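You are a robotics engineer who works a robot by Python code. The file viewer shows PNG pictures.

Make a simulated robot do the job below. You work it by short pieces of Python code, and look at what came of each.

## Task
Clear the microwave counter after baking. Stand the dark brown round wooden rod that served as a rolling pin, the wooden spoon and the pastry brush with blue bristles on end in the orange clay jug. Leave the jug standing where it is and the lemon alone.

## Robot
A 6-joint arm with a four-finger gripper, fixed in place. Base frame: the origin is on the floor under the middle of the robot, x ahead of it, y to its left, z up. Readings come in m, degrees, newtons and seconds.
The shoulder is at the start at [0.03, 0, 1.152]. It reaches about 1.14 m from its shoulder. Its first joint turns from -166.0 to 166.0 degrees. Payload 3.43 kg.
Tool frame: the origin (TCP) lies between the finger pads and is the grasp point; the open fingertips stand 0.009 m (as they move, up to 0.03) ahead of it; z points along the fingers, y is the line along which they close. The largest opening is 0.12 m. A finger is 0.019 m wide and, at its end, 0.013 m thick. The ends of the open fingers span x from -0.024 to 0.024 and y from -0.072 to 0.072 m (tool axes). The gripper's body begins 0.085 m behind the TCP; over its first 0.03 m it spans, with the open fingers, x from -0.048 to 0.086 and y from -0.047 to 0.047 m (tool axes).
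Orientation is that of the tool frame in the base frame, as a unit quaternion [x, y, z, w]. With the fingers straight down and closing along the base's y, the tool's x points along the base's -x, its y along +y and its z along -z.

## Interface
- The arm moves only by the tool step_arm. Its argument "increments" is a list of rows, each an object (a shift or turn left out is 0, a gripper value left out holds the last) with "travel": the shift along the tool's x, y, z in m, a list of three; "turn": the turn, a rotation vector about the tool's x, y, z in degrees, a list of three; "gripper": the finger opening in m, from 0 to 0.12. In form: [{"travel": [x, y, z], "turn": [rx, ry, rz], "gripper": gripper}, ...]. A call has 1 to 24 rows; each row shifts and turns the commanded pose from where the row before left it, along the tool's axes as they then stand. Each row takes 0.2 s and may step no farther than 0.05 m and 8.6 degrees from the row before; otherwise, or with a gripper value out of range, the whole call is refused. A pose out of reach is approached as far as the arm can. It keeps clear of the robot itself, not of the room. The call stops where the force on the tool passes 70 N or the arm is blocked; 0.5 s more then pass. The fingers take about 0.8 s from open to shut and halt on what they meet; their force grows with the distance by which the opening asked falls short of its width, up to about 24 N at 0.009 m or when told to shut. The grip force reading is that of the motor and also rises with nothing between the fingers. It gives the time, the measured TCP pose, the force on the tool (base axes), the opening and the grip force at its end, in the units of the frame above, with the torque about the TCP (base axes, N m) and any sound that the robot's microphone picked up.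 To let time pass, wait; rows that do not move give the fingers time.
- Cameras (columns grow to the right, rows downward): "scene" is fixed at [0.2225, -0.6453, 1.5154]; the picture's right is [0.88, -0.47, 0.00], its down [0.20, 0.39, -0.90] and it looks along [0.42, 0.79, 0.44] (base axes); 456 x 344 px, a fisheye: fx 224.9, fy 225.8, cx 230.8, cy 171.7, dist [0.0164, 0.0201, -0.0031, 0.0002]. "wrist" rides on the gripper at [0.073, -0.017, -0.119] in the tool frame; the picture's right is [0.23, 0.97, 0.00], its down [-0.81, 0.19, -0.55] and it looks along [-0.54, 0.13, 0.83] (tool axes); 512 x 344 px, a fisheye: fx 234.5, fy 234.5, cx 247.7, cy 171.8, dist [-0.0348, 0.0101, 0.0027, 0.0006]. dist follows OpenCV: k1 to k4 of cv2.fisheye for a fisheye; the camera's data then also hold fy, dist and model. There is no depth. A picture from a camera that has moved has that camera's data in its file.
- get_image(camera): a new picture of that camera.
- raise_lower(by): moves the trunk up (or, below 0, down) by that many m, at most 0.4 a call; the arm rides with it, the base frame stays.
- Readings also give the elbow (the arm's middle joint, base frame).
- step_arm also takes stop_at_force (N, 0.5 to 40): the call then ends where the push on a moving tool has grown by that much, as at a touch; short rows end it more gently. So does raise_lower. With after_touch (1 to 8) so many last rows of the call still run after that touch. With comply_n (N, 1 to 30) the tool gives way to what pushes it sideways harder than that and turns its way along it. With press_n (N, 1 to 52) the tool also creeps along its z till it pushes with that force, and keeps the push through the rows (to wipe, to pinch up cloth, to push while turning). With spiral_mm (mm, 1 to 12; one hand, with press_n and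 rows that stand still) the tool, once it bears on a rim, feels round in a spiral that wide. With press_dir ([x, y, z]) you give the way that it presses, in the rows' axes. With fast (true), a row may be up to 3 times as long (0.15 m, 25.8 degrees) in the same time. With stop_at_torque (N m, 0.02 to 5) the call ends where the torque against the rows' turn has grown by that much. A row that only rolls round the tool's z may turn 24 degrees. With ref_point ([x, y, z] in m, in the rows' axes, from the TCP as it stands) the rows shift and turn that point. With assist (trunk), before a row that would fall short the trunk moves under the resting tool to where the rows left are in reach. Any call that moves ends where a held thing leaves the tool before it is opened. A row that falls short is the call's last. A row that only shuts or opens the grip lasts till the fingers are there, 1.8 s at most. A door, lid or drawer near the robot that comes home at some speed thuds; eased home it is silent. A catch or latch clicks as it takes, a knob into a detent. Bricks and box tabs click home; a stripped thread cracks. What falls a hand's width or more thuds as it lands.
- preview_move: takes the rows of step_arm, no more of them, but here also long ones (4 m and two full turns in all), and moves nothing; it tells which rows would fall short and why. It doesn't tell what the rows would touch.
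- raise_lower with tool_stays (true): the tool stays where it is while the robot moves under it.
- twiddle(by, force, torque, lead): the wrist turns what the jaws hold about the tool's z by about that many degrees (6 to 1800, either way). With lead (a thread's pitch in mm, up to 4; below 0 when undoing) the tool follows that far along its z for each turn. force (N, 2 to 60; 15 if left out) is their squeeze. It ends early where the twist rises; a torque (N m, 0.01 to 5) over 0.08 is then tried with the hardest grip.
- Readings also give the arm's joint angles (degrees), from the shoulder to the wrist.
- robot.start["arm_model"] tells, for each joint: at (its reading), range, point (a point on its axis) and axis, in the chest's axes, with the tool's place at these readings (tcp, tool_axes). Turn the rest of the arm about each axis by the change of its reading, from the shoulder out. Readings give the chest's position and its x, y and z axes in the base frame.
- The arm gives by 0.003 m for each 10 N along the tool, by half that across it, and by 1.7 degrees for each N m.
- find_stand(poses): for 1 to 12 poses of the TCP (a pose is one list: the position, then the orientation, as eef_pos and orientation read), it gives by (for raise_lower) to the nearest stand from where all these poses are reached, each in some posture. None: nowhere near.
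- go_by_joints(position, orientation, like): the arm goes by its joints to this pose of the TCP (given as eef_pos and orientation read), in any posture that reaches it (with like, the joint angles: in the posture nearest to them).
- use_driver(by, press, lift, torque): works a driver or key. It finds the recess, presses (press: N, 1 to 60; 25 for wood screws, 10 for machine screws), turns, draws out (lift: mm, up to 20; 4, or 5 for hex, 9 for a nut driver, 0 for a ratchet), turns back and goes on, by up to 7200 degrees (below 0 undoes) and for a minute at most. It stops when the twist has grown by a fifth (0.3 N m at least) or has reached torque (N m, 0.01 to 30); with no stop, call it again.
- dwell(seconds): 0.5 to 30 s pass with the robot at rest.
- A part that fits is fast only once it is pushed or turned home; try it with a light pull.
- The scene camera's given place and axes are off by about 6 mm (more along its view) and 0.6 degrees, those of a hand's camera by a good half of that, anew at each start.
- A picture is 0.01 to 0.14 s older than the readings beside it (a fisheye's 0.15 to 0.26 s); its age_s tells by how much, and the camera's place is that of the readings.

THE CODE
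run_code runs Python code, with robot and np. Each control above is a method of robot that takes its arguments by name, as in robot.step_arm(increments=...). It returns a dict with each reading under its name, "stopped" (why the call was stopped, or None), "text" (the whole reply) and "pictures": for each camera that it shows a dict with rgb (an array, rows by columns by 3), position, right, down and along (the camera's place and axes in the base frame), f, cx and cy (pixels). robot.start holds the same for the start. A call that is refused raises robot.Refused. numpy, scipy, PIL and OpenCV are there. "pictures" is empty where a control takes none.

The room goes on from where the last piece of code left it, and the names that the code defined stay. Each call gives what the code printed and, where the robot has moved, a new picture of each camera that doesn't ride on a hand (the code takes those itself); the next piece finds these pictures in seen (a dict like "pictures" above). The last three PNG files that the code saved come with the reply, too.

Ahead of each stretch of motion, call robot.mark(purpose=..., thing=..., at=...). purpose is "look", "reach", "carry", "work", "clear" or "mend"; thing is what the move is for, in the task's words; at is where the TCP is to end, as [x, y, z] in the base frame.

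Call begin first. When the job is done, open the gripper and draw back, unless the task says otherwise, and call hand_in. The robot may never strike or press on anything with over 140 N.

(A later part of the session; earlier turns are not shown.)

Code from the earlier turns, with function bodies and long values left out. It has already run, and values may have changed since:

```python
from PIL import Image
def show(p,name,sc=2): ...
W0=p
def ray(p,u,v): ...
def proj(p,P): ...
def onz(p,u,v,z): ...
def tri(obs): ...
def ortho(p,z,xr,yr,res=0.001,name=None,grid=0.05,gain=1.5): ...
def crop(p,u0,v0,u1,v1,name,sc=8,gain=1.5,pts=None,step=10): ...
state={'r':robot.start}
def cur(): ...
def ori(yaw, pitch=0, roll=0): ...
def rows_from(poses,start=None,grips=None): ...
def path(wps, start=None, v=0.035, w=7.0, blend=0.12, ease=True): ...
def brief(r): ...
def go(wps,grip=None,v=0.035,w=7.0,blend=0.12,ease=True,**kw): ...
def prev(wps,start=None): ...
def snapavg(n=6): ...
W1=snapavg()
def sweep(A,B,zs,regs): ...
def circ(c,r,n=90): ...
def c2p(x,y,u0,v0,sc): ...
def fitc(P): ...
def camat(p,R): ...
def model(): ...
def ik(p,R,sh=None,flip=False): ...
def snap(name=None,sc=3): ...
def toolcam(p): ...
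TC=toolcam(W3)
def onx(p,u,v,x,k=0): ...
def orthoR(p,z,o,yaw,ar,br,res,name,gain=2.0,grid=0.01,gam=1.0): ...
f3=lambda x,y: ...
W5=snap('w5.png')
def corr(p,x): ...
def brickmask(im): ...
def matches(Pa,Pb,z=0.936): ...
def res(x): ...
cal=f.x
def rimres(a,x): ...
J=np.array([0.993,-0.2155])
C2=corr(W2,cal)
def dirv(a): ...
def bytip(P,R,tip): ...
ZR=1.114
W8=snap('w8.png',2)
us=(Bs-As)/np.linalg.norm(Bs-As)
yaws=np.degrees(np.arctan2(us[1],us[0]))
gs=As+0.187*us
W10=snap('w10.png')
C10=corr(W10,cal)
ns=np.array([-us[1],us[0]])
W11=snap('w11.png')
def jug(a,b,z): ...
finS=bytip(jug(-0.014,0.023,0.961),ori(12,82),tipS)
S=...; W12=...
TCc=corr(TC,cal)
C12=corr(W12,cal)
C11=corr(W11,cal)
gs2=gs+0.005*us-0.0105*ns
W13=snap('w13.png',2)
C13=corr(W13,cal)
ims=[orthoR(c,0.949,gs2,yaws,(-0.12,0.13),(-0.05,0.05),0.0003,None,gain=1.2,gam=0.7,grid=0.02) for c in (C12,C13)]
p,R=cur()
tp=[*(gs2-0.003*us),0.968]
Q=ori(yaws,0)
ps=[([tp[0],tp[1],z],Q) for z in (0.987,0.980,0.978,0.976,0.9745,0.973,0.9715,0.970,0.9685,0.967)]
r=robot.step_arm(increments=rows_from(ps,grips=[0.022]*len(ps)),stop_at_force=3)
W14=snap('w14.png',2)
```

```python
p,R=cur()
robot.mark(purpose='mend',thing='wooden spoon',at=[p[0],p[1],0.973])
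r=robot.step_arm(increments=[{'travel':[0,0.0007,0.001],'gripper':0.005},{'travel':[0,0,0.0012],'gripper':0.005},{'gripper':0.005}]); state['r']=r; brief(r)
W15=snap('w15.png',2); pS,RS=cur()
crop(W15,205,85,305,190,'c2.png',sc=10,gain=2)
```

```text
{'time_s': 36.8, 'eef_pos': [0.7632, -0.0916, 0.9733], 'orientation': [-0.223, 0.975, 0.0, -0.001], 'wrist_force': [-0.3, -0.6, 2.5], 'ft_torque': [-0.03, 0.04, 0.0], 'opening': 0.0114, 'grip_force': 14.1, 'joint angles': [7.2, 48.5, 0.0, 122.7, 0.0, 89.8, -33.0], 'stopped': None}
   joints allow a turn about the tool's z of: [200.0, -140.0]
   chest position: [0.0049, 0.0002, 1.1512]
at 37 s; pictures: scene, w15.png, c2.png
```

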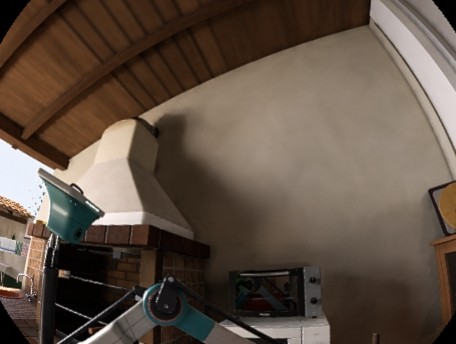

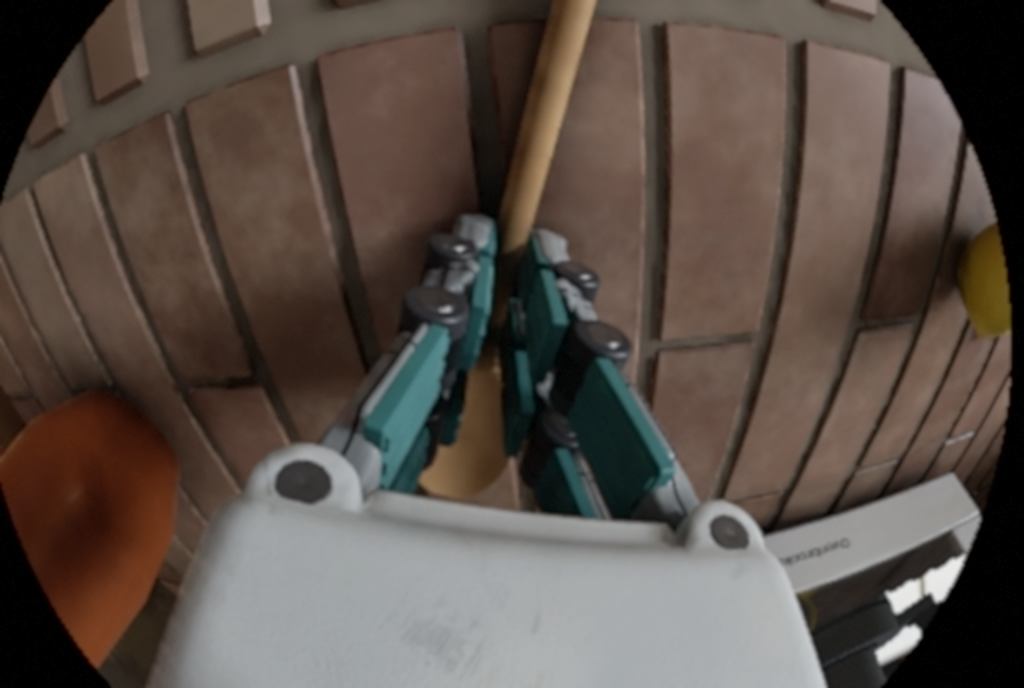

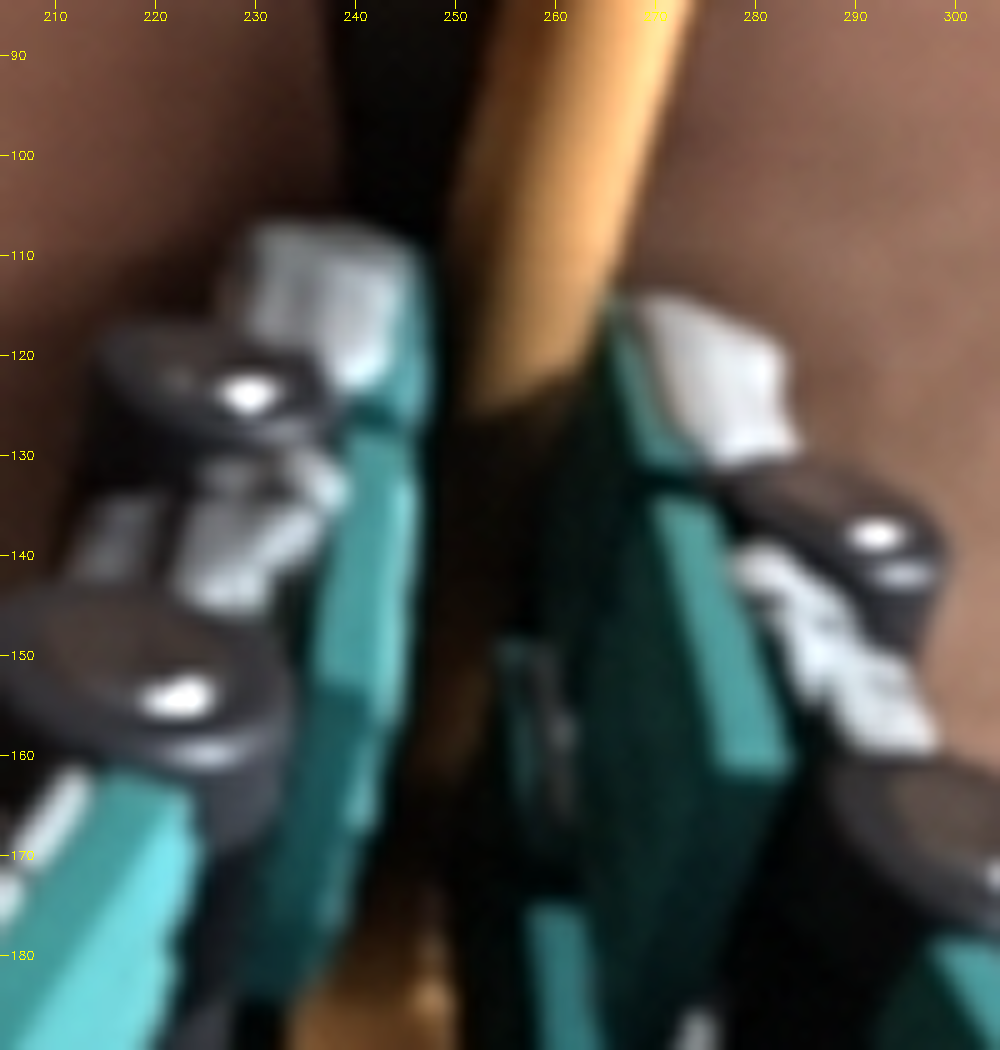

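```python
p,R=cur()
robot.mark(purpose='carry',thing='wooden spoon',at=[float(a) for a in finS[0]])
r=go([([p[0],p[1],1.005],ori(yaws,0))],v=0.009)
W16=snap('w16.png',2)
im=np.hstack([W15['rgb'][0:260,180:330],W16['rgb'][0:260,180:330]]); Image.fromarray(np.clip(im*1.6,0,255).astype(np.uint8)).resize((1200,1040),Image.BICUBIC).save('c2.png')
```

```text
{'time_s': 38.2, 'eef_pos': [0.7637, -0.0928, 1.0041], 'orientation': [-0.223, 0.975, 0.0, -0.001], 'wrist_force': [0.4, -0.2, -0.8], 'ft_torque': [0.0, 0.0, -0.01], 'opening': 0.0114, 'grip_force': 13.9, 'joint angles': [7.3, 46.3, 0.0, 119.4, 0.0, 89.9, -33.1], 'stopped': None}
   joints allow a turn about the tool's z of: [200.0, -130.0]
   chest position: [0.0051, 0.0002, 1.1511]
at 38 s; pictures: scene, w16.png, c2.png
```

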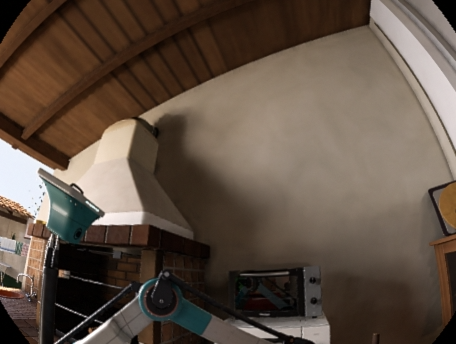

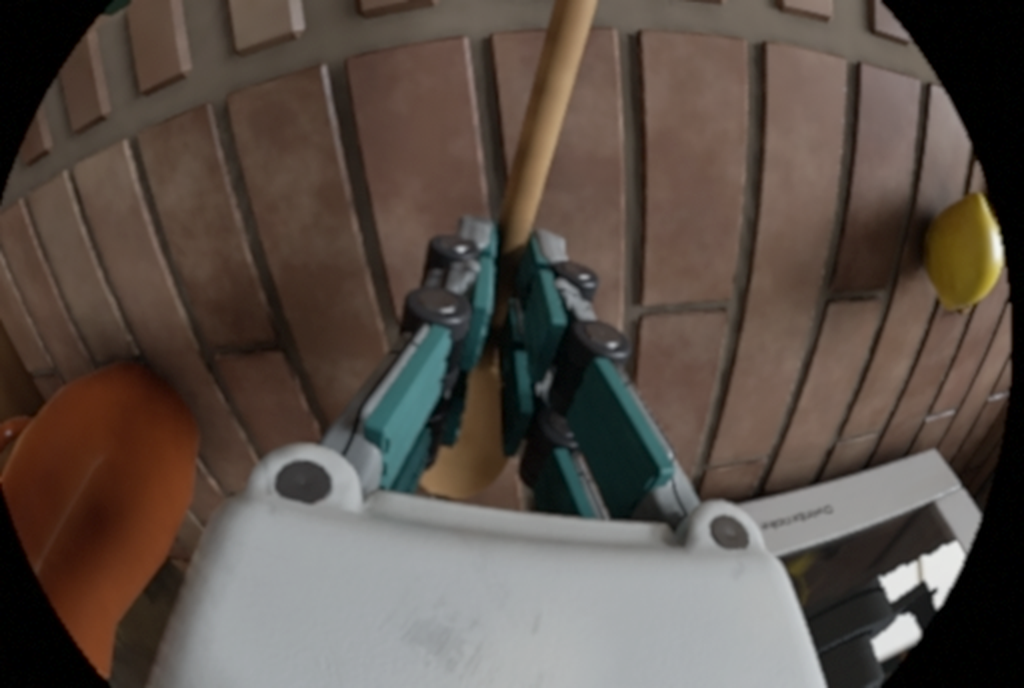

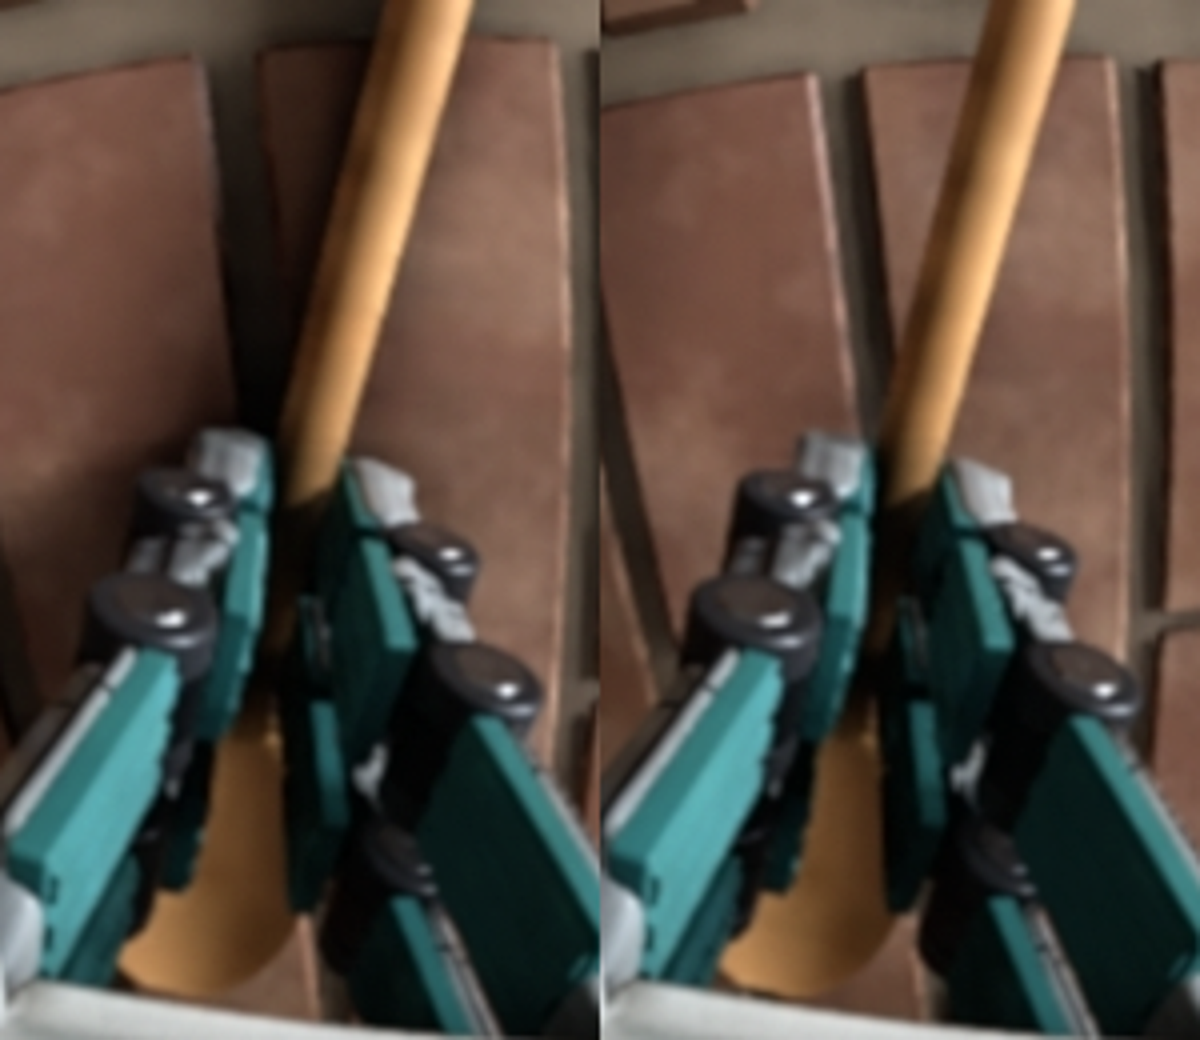

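```python
tipS=np.array([0.187,0,0.022]); topS=np.array([-0.114,0,0.021])
wps=[([0.825,-0.145,1.24],ori(21,34)),([0.925,-0.19,1.345],ori(15,72)),bytip(jug(-0.004,0.021,1.148),ori(12,86),tipS)]
finS=bytip(jug(-0.014,0.023,0.961),ori(12,82),tipS)
robot.mark(purpose='carry',thing='wooden spoon',at=[float(a) for a in finS[0]])
r=go(wps,v=0.026,w=5.5)
W17=snap('w17.png',2)
S=robot.get_image(camera='scene')['pictures']['scene']
p,R=cur(); line=np.linspace(p+R.apply(tipS),p+R.apply(topS),12)
crop(S,320,260,420,344,'c1.png',sc=10,gain=1.3,pts=proj(S,line))
im=np.hstack([W15['rgb'][0:260,180:330],W17['rgb'][0:260,180:330]]); Image.fromarray(np.clip(im*1.6,0,255).astype(np.uint8)).resize((1200,1040),Image.BICUBIC).save('c2.png')
```

```text
{'time_s': 43.6, 'eef_pos': [0.9762, -0.197, 1.3376], 'orientation': [-0.077, 0.727, 0.073, 0.679], 'wrist_force': [0.0, -0.2, -0.3], 'ft_torque': [0.01, 0.0, 0.02], 'opening': 0.0114, 'grip_force': 14.3, 'joint angles': [19.4, 41.7, 0.0, 106.0, 83.0, 31.8, -84.1], 'stopped': None}
   joints allow a turn about the tool's z of: [250.0, -80.0]
   chest position: [0.0051, -0.0011, 1.1508]
at 44 s; pictures: scene, w17.png, c1.png, c2.png
```

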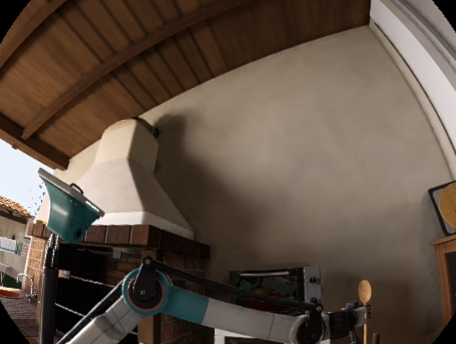

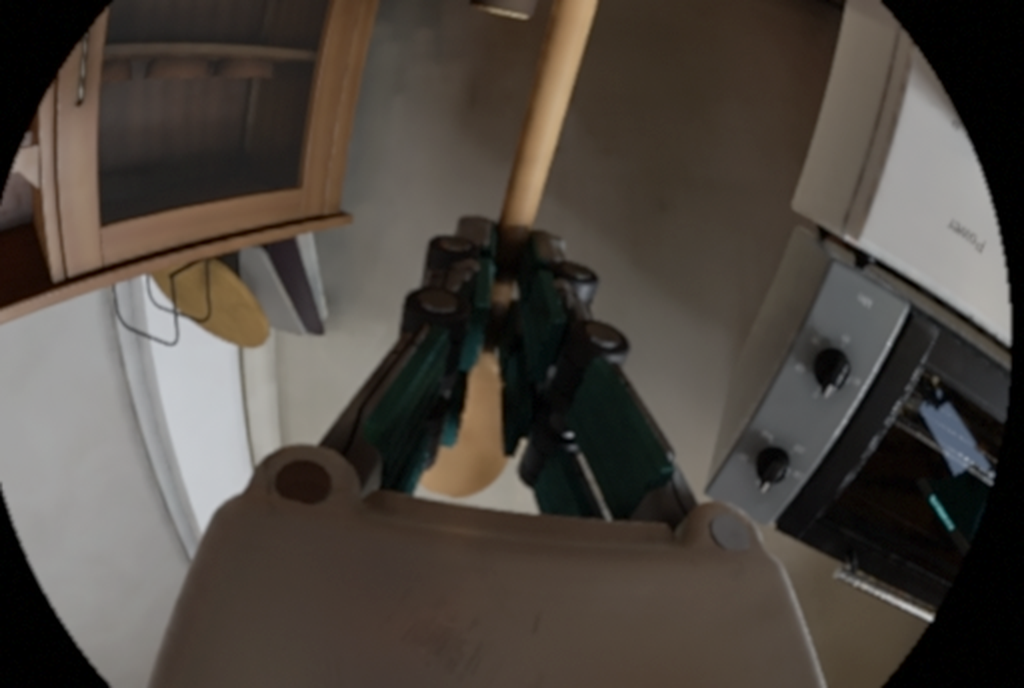

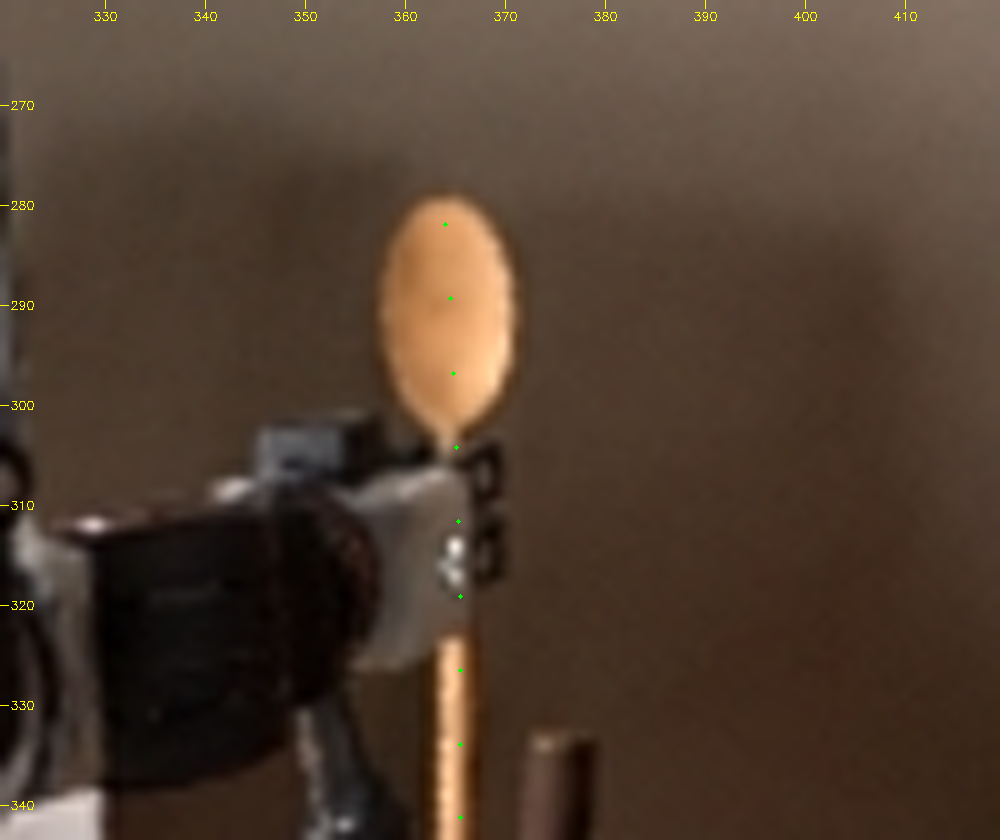

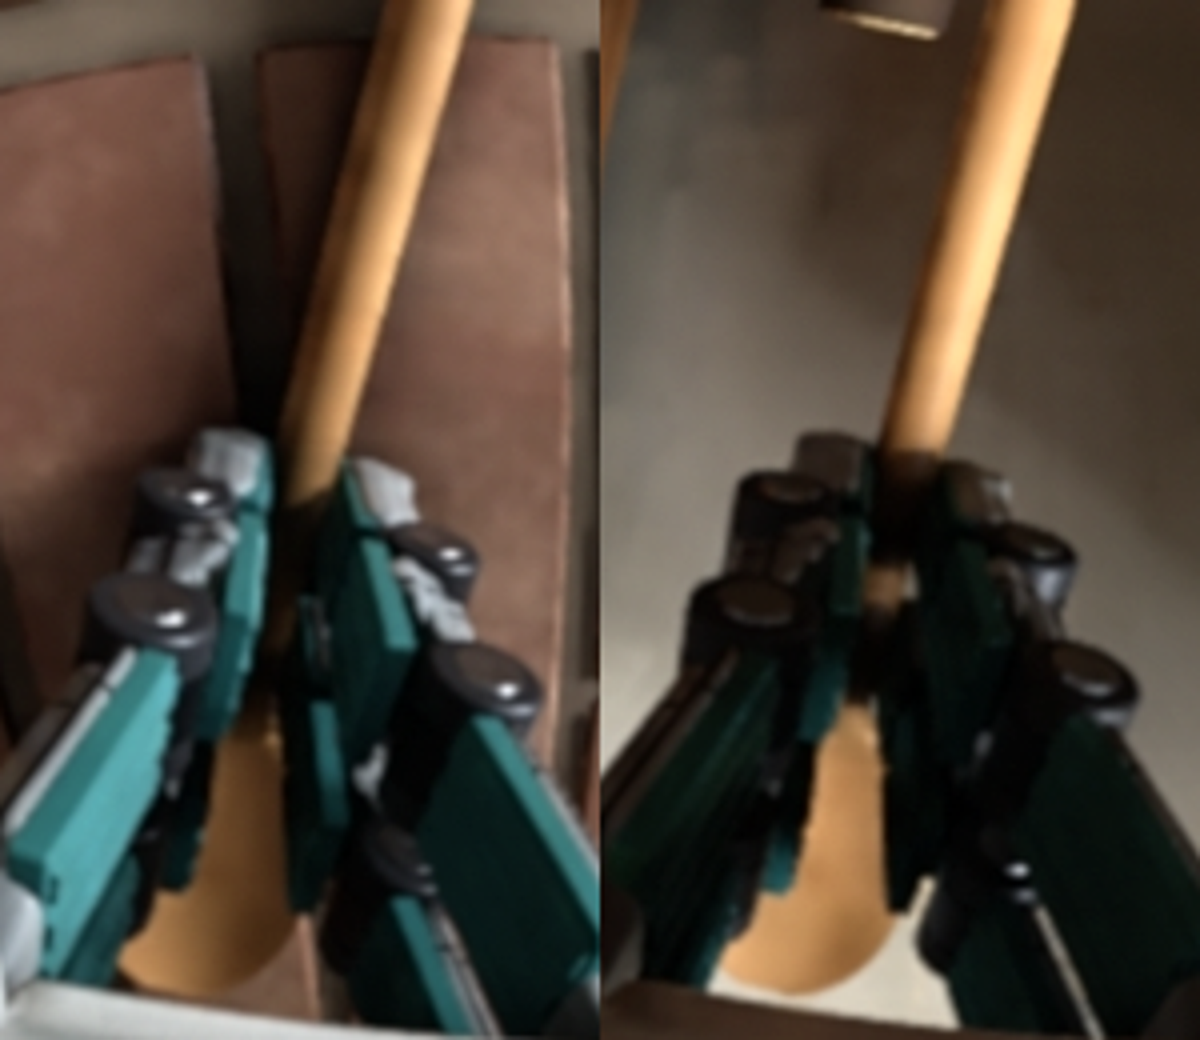

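```python
robot.mark(purpose='carry',thing='wooden spoon',at=[float(a) for a in finS[0]])
r=go([bytip(jug(-0.002,0.021,1.08),ori(12,84.5),tipS),bytip(jug(-0.0125,0.023,0.975),ori(12,82),tipS)],v=0.018)
p,R=cur(); print('foot',p+R.apply(tipS))
W18=snap('w18.png',3)
crop(W18,100,0,460,260,'c1.png',sc=3,gain=2,pts=proj(corr(W18,cal),circ([*J,ZR],0.0525)),step=20)
```

```text
{'time_s': 46.2, 'eef_pos': [0.9796, -0.1961, 1.1617], 'orientation': [-0.081, 0.749, 0.07, 0.654], 'wrist_force': [-0.4, 0.6, 0.3], 'ft_torque': [-0.02, -0.02, -0.02], 'opening': 0.0114, 'grip_force': 13.7, 'joint angles': [19.1, 52.1, 0.0, 122.9, 75.6, 32.1, -77.9], 'stopped': None}
   joints allow a turn about the tool's z of: [250.0, -90.0]
   chest position: [0.0053, -0.0012, 1.1508]
foot [ 0.97629065 -0.19703054  0.97344171]
at 46 s; pictures: scene, w18.png, c1.png
```

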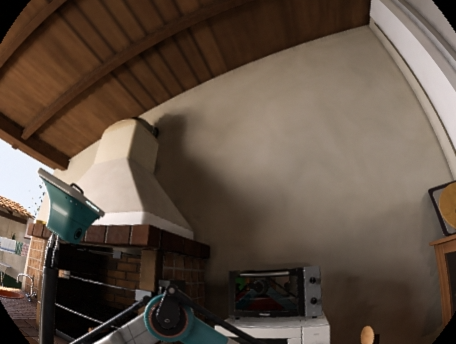

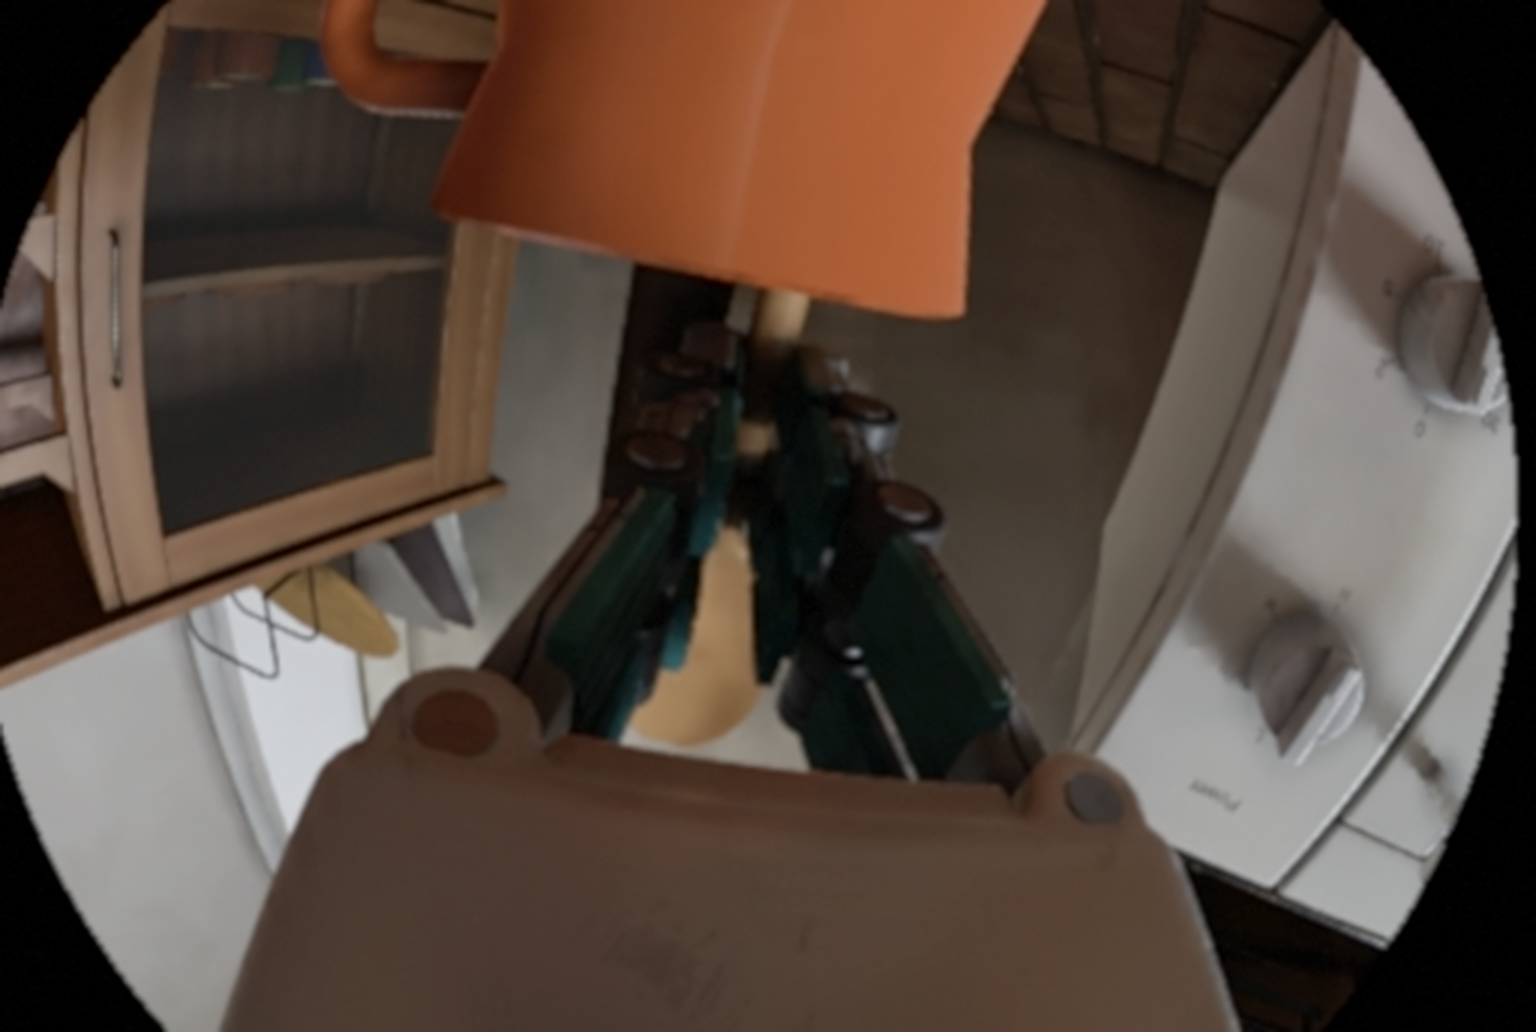

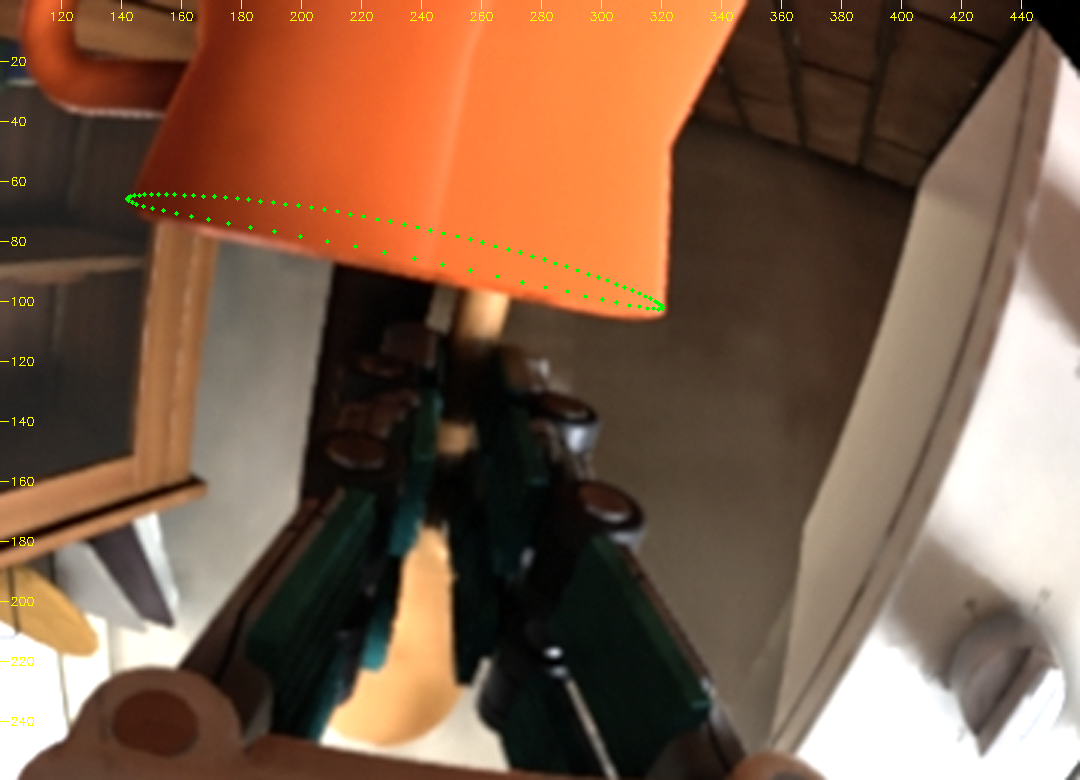

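```python
finS=bytip(jug(-0.0145,0.023,0.960),ori(12,82),tipS)
robot.mark(purpose='carry',thing='wooden spoon',at=[float(a) for a in finS[0]])
r=go([finS],v=0.005,ease=False,stop_at_force=3)
robot.mark(purpose='clear',thing='wooden spoon',at=[0.92,-0.208,1.17])
r=robot.step_arm(increments=[{'gripper':0.016},{'gripper':0.036}]); state['r']=r; brief(r)
W19=snap('w19.png',3)
```

```text
{'time_s': 47.2, 'eef_pos': [0.9783, -0.193, 1.1475], 'orientation': [-0.079, 0.749, 0.069, 0.654], 'wrist_force': [-0.5, -0.3, -0.2], 'ft_torque': [0.0, 0.0, 0.01], 'opening': 0.0114, 'grip_force': 14.0, 'joint angles': [19.0, 52.9, 0.0, 124.5, 75.6, 32.0, -77.8], 'stopped': None}
   joints allow a turn about the tool's z of: [250.0, -90.0]
   chest position: [0.0054, -0.0012, 1.1507]
{'time_s': 48.2, 'eef_pos': [0.9772, -0.1933, 1.1475], 'orientation': [-0.08, 0.75, 0.071, 0.653], 'wrist_force': [-0.3, -0.1, 0.3], 'ft_torque': [-0.01, 0.01, -0.03], 'opening': 0.036, 'grip_force': 0.0, 'joint angles': [19.0, 52.9, 0.0, 124.5, 75.3, 32.0, -77.5], 'stopped': None}
   mean force: [0.11, -0.03, -0.3]
   joints allow a turn about the tool's z of: [250.0, -90.0]
   chest position: [0.0052, -0.0011, 1.1508]
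at 48 s; pictures: scene, w19.png
```

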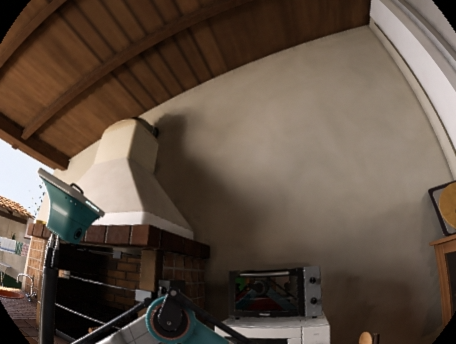

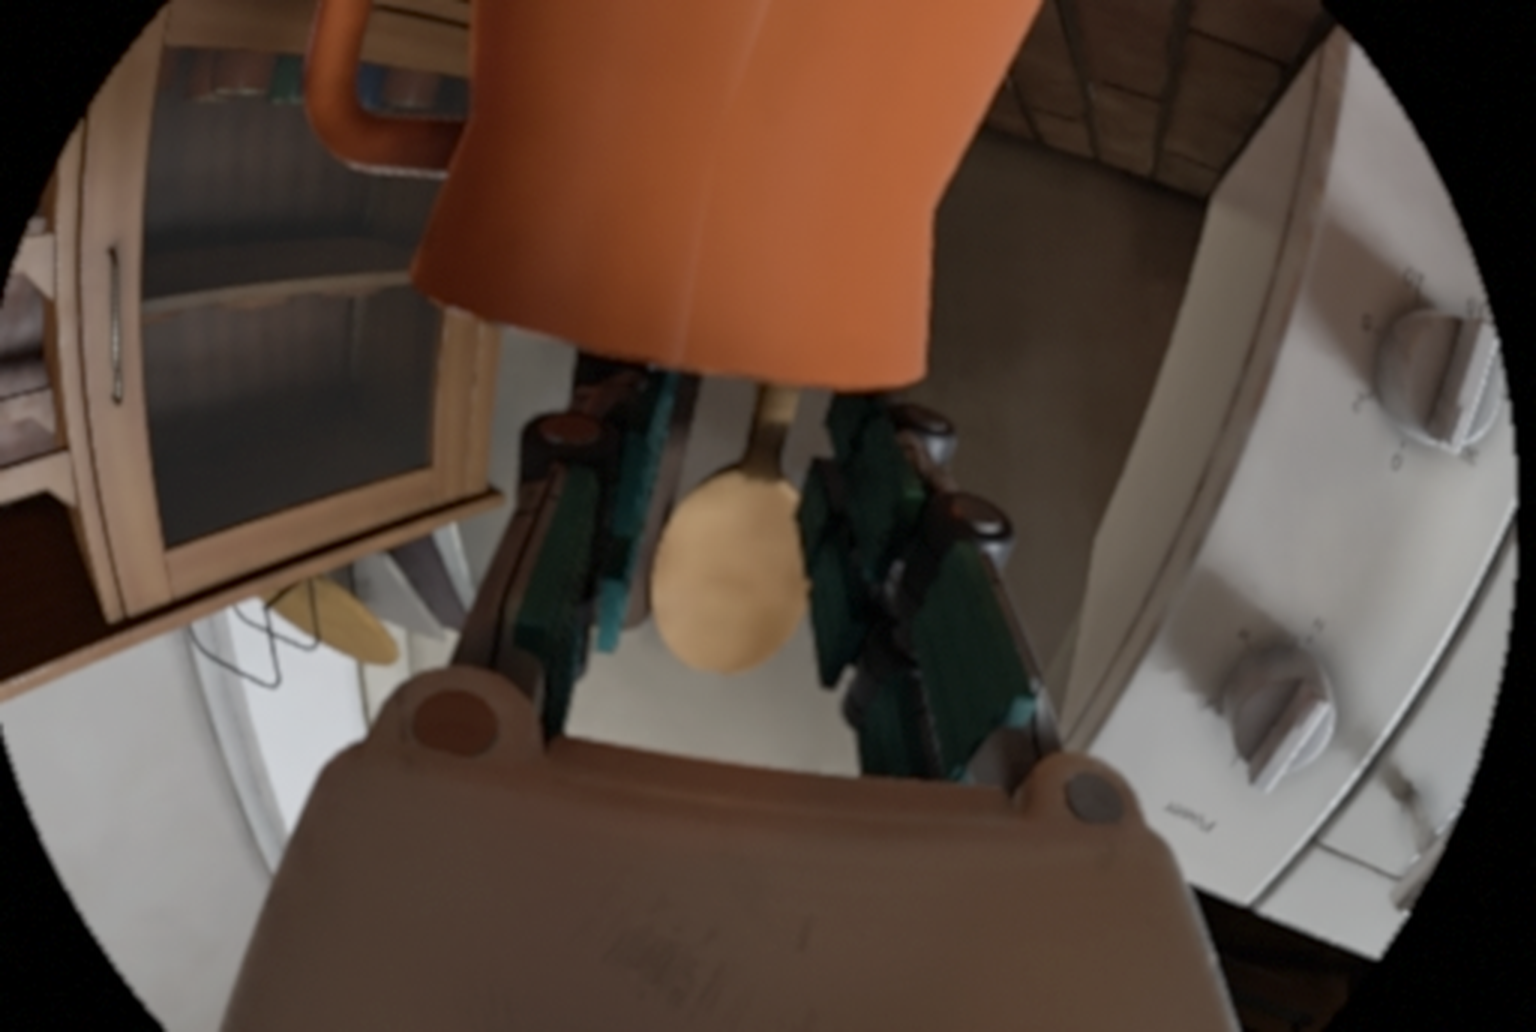

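```python
C0,C1=corr(W0,cal),corr(W1,cal)
bt=onz(C1,397.8,88.7,0.95); bf=onz(C1,392,107.5,0.955); be=onz(C1,377.5,145,0.952); print(bt,bf,be,np.linalg.norm(be-bt))
ub=(be-bt)[:2]/np.linalg.norm((be-bt)[:2]); yawb=np.degrees(np.arctan2(ub[1],ub[0])); gb=bt[:2]+0.034*ub; print(yawb,gb)
print('lemon',tri([(C1,365,137.3),(C2,*f3(1335,352)),(C10,*f3(1428,362))]))
p,R=cur()
wps=[(p+R.apply([-0.010,0,-0.06]),ori(12,78)),([0.74,-0.14,1.16],ori(22,38)),([gb[0]+0.03,gb[1]-0.02,1.10],ori(yawb-2,3)),([*gb,1.035],ori(yawb,0))]
ps=path(wps,v=0.038,w=7)
for q,Q in ps[::2]+[ps[-1]]: print(np.round(q,3),ik(q,Q))
rows=rows_from(ps,grips=[None]*5+[0.062]*(len(ps)-5))
t=robot.preview_move(increments=rows)['text']; print(len(ps),t)
if 'every row' in t:
    robot.mark(purpose='reach',thing='pastry brush with blue bristles',at=[*gb,0.976])
    r=robot.step_arm(increments=rows); state['r']=r; brief(r)
    W20=snap('w20.png'); C20=corr(W20,cal)
    ims=[orthoR(c,0.955,gb,yawb,(-0.08,0.22),(-0.09,0.06),0.0003,None,gain=1.2,gam=0.7,grid=0.02) for c in (C20,C1,C0)]
    Image.fromarray(np.hstack(ims)).save('o.png')
```

```text
[0.41462922 0.02737083 0.95      ] [0.45875657 0.06451113 0.955     ] [0.565545   0.16254849 0.952     ] 0.20261434061513398
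41.85130943611448 [0.4399551  0.05005563]
lemon (array([0.57480936, 0.0877242 , 0.96840834]), [array([0. , 0.1]), array([-0.1, -0.4]), array([0.2, 0.3])])
[ 0.96  -0.197  1.153] [  20.   48.  109.  121.   38. -133.  735.]
[ 0.893 -0.195  1.164] [  21.   39.   99.  107.   34. -122.  687.]
[ 0.832 -0.173  1.163] [ 21.  31.  94.  78.  32. -99. 657.]
[ 0.77  -0.151  1.161] [ 20.  24.  90.  50.  36. -75. 639.]
[ 0.708 -0.12   1.153] [ 17.  18.  85.  34.  41. -63. 611.]
[ 0.645 -0.08   1.139] [ 14.  13.  78.  23.  44. -56. 570.]
[ 0.582 -0.04   1.125] [  9.   7.  72.  14.  48. -50. 530.]
[ 5.190e-01 -1.000e-03  1.111e+00] [  3.   3.  66.   7.  52. -43. 494.]
[0.464 0.034 1.082] [ -4.   1.  61.   2.  54. -37. 457.]
[0.44  0.05  1.035] [ -7.   3.  56.   0.  50. -35. 428.]
[0.44  0.05  1.035] [ -7.   3.  56.   0.  50. -35. 428.]
19 every row is in reach
{'time_s': 53.3, 'eef_pos': [0.4425, 0.0518, 1.0377], 'orientation': [-0.353, 0.936, -0.002, -0.001], 'wrist_force': [0.1, -0.5, -1.0], 'ft_torque': [0.01, -0.03, 0.02], 'opening': 0.062, 'grip_force': 0.1, 'joint angles': [-7.2, 7.4, 0.0, 137.4, -0.2, 90.0, -34.1], 'stopped': None}
   joints allow a turn about the tool's z of: [200.0, -130.0]
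   chest position: [0.0014, 0.0006, 1.1512]
at 53 s; pictures: scene, w20.png, o.png
```

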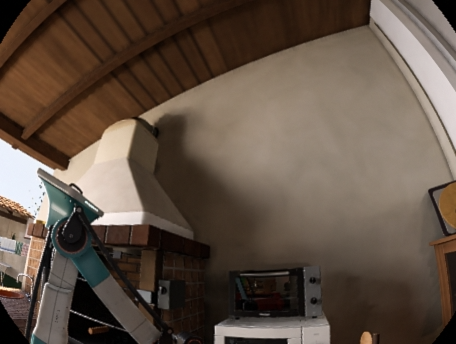

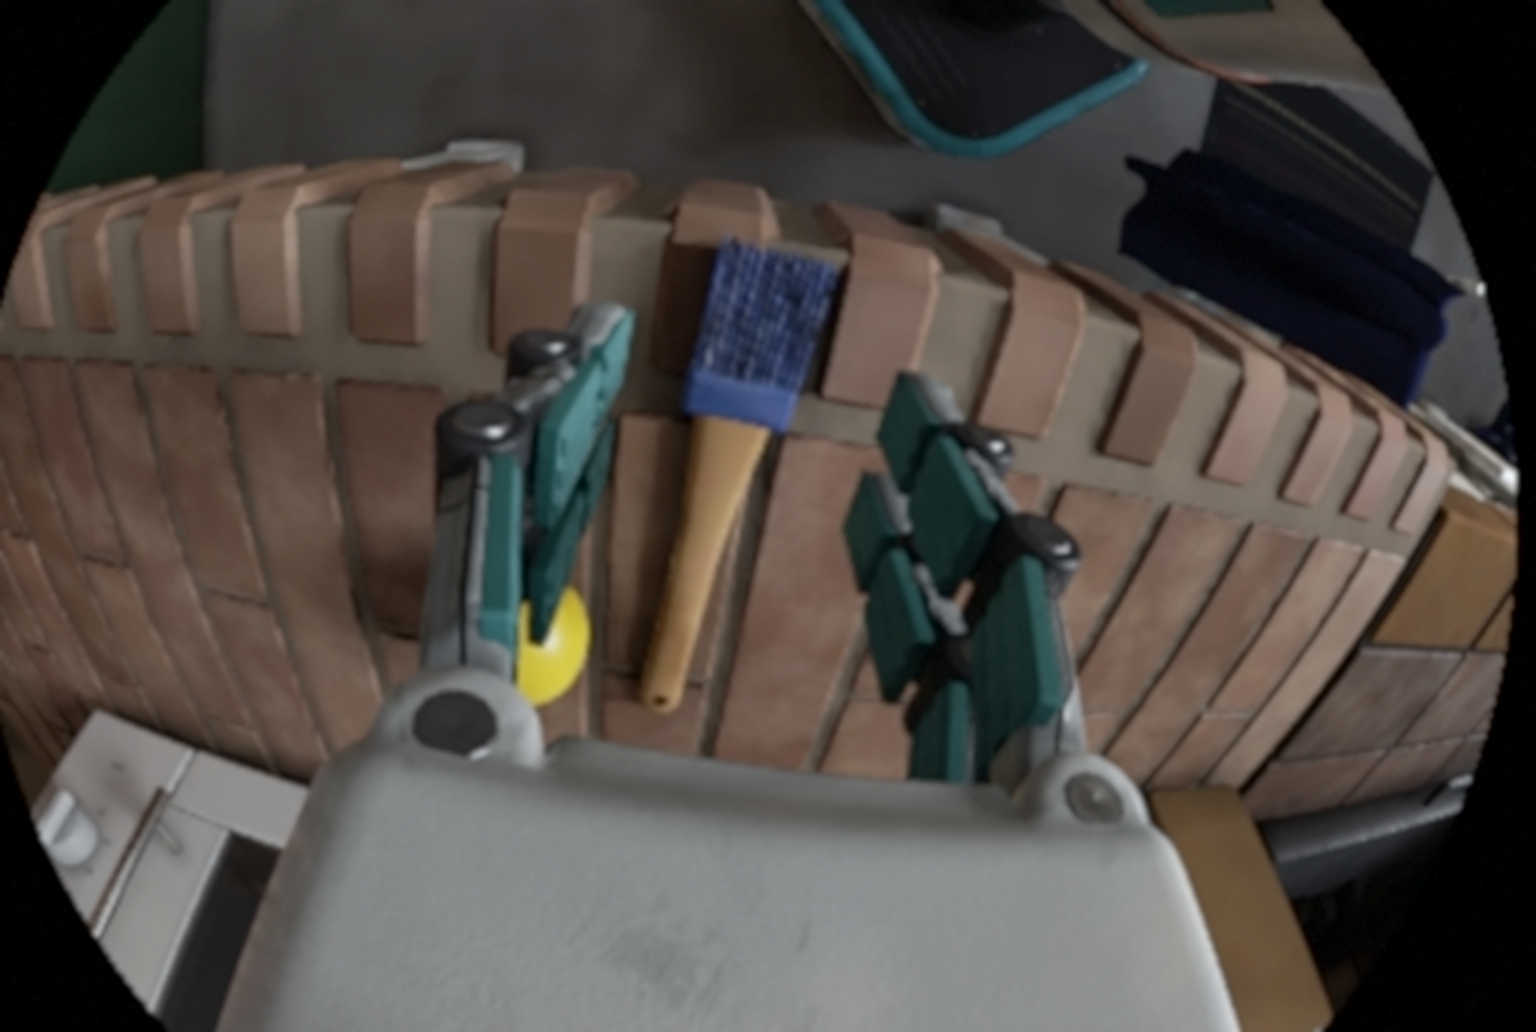

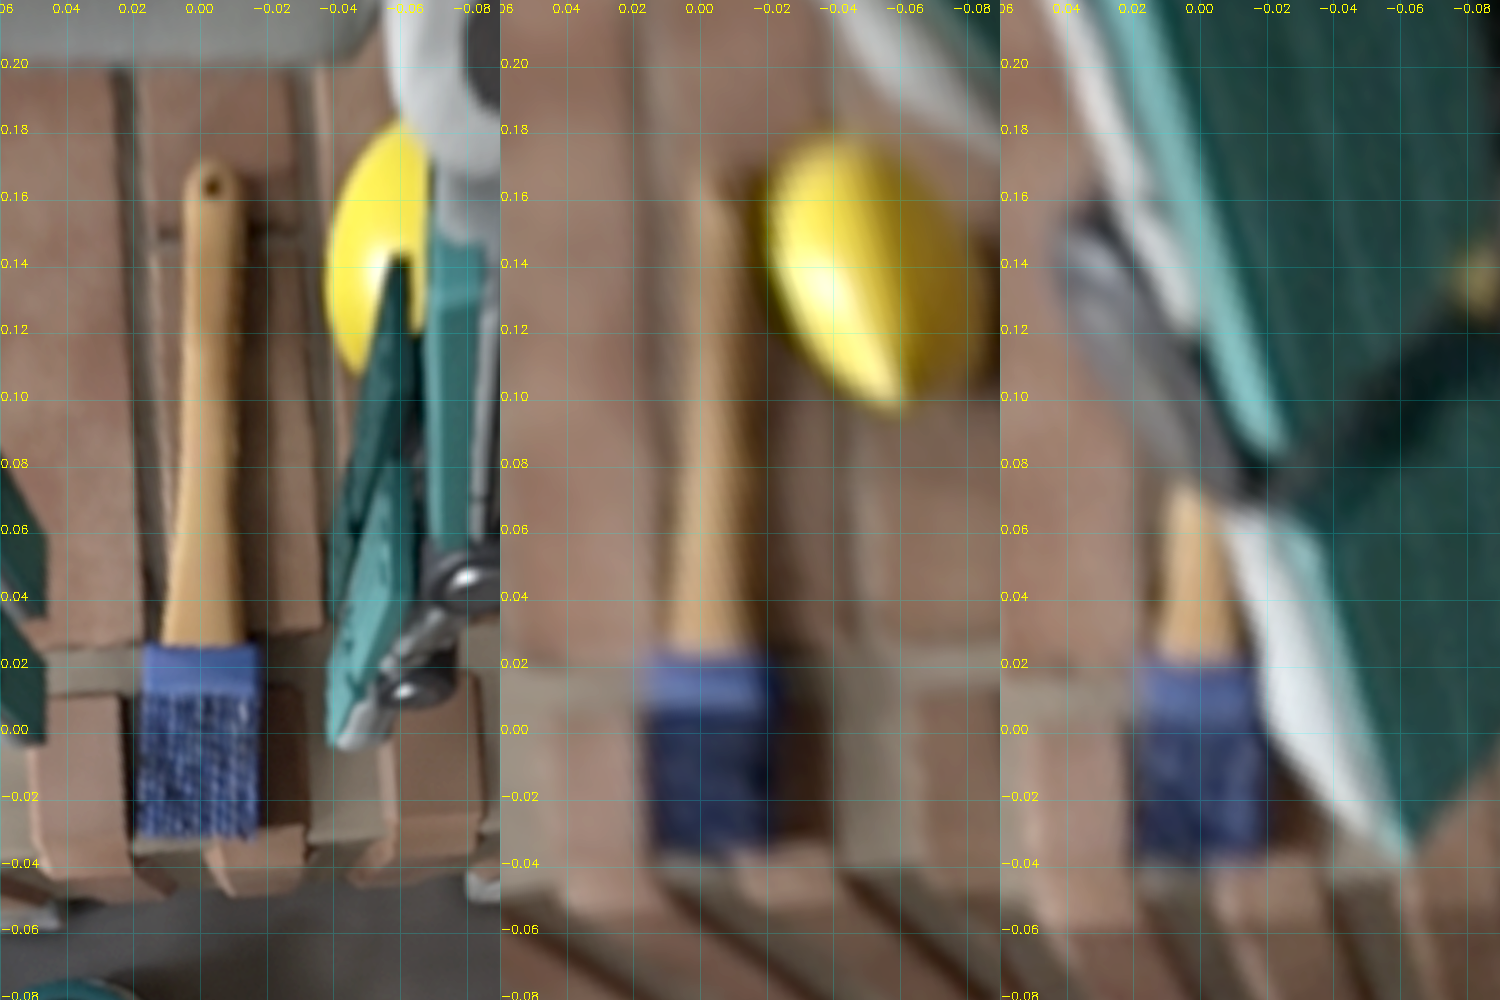

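```python
nb=np.array([-ub[1],ub[0]]); yb=yawb-1.2; tp=gb+0.002*ub-0.0003*nb
robot.mark(purpose='reach',thing='pastry brush with blue bristles',at=[*tp,0.974])
Q=ori(yb,0); p,R=cur()
ps=[([*(0.5*(tp+p[:2])),1.02],Q)]+[([*tp,z],Q) for z in (1.0,0.985,0.980,0.978,0.976,0.974,0.972,0.970,0.968)]
r=robot.step_arm(increments=rows_from(ps,grips=[0.052]*len(ps)),stop_at_force=3); state['r']=r; brief(r)
W21=snap('w21.png',3)
```

```text
{'time_s': 57.1, 'eef_pos': [0.4406, 0.0522, 0.974], 'orientation': [-0.349, 0.937, 0.0, 0.001], 'wrist_force': [0.6, -0.5, 1.5], 'ft_torque': [-0.02, 0.01, 0.02], 'opening': 0.0522, 'grip_force': 0.1, 'joint angles': [-7.1, 16.5, 0.0, 149.8, 0.1, 89.8, -33.7], 'stopped': "stopped in row 9: the force on the tool changed by as much as was asked; the commanded pose now lies on the row's line, as far along as the tool got"}
   joints allow a turn about the tool's z of: [200.0, -130.0]
   chest position: [0.0016, 0.0006, 1.1512]
   stopped in row 9: the force on the tool changed by as much as was asked; the commanded pose now lies on the row's line, as far along as the tool got
at 57 s; pictures: scene, w21.png
```

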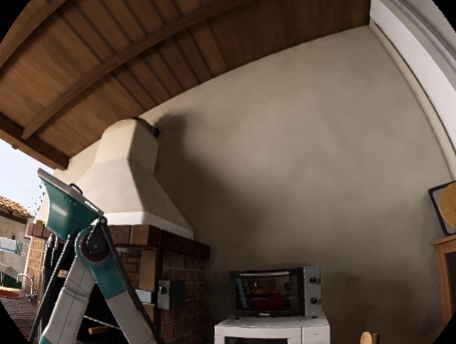

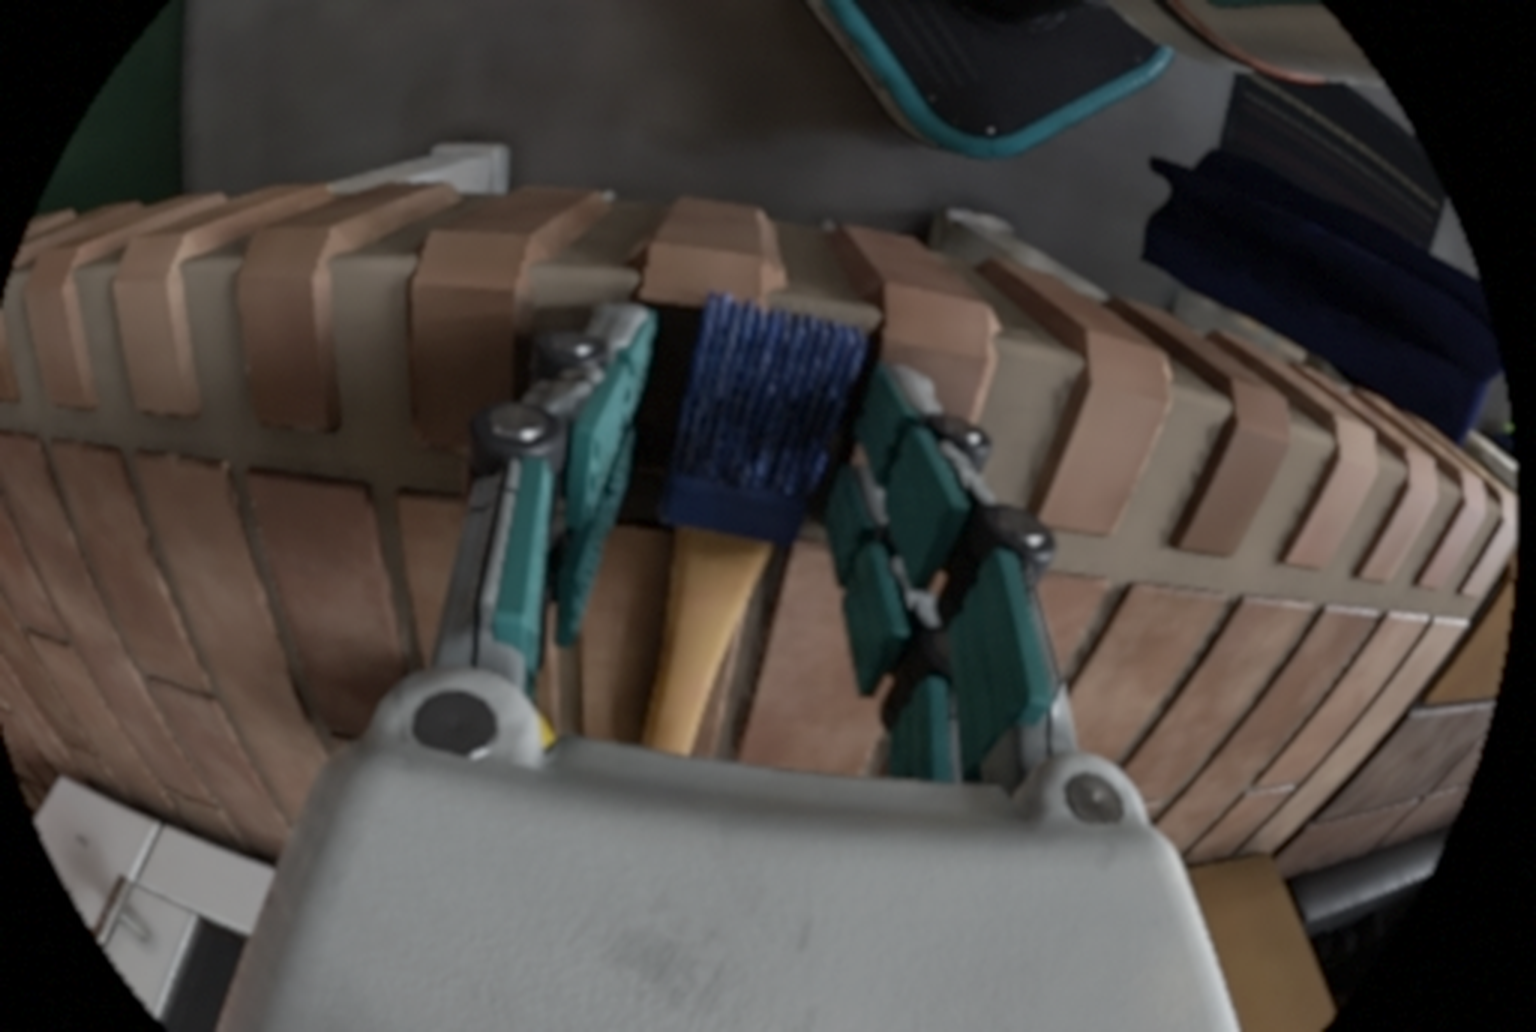

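```python
robot.mark(purpose='reach',thing='pastry brush with blue bristles',at=[*tp,0.974])
r=robot.step_arm(increments=[{'gripper':0.0275}]); state['r']=r; brief(r)
W22=snap('w22.png',3); pB,RB=cur()
C21=corr(W21,cal)
print(tri([(C20,*f3(686,411)),(C21,*f3(662,521))]),tri([(C20,*f3(787,429)),(C21,*f3(793,543))]))
print('end in tool',RB.inv().apply(onz(C20,*f3(659,712),0.954)-pB), 'tip',RB.inv().apply(onz(C21,*f3(788,312),0.954)-pB))
tipB=np.array([-0.171,0,0.024]); topB=np.array([0.033,0,0.022])
C19=corr(W19,cal); S=robot.get_image(camera='scene')['pictures']['scene']
def tojug(P): return np.round([(P[:2]-J)@dirv(12),(P[:2]-J)@dirv(102),P[2]],4)
print('spoon top',tojug(onz(C19,*f3(718,672),1.243)),'neck',tojug(onz(C19,*f3(763,470),1.158)))
crop(S,345,315,395,344,'c1.png',sc=12,gain=1.5)
```

```text
{'time_s': 58.2, 'eef_pos': [0.4406, 0.0526, 0.9751], 'orientation': [-0.349, 0.937, -0.001, 0.001], 'wrist_force': [-0.5, -0.4, 4.4], 'ft_torque': [0.03, -0.05, -0.01], 'opening': 0.0358, 'grip_force': 23.9, 'joint angles': [-7.2, 16.4, 0.0, 149.7, 0.0, 89.8, -33.6], 'stopped': None}
   mean force: [-0.08, -0.08, 3.11]
   joints allow a turn about the tool's z of: [200.0, -130.0]
   chest position: [0.0014, 0.0005, 1.1512]
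(array([0.47101433, 0.05641158, 0.95280098]), [array([0.2, 0.1]), array([-0.3, -0.1])]) (array([0.44733089, 0.07959472, 0.95536951]), [array([ 0.1, -0. ]), array([-0.2,  0. ])])
end in tool [-0.1708364  -0.00125336  0.02130426] tip [ 0.0339232  -0.0001377   0.02106054]
spoon top [0.0521 0.0378 1.243 ] neck [0.0306 0.0319 1.158 ]
at 58 s; pictures: scene, w22.png, c1.png
```

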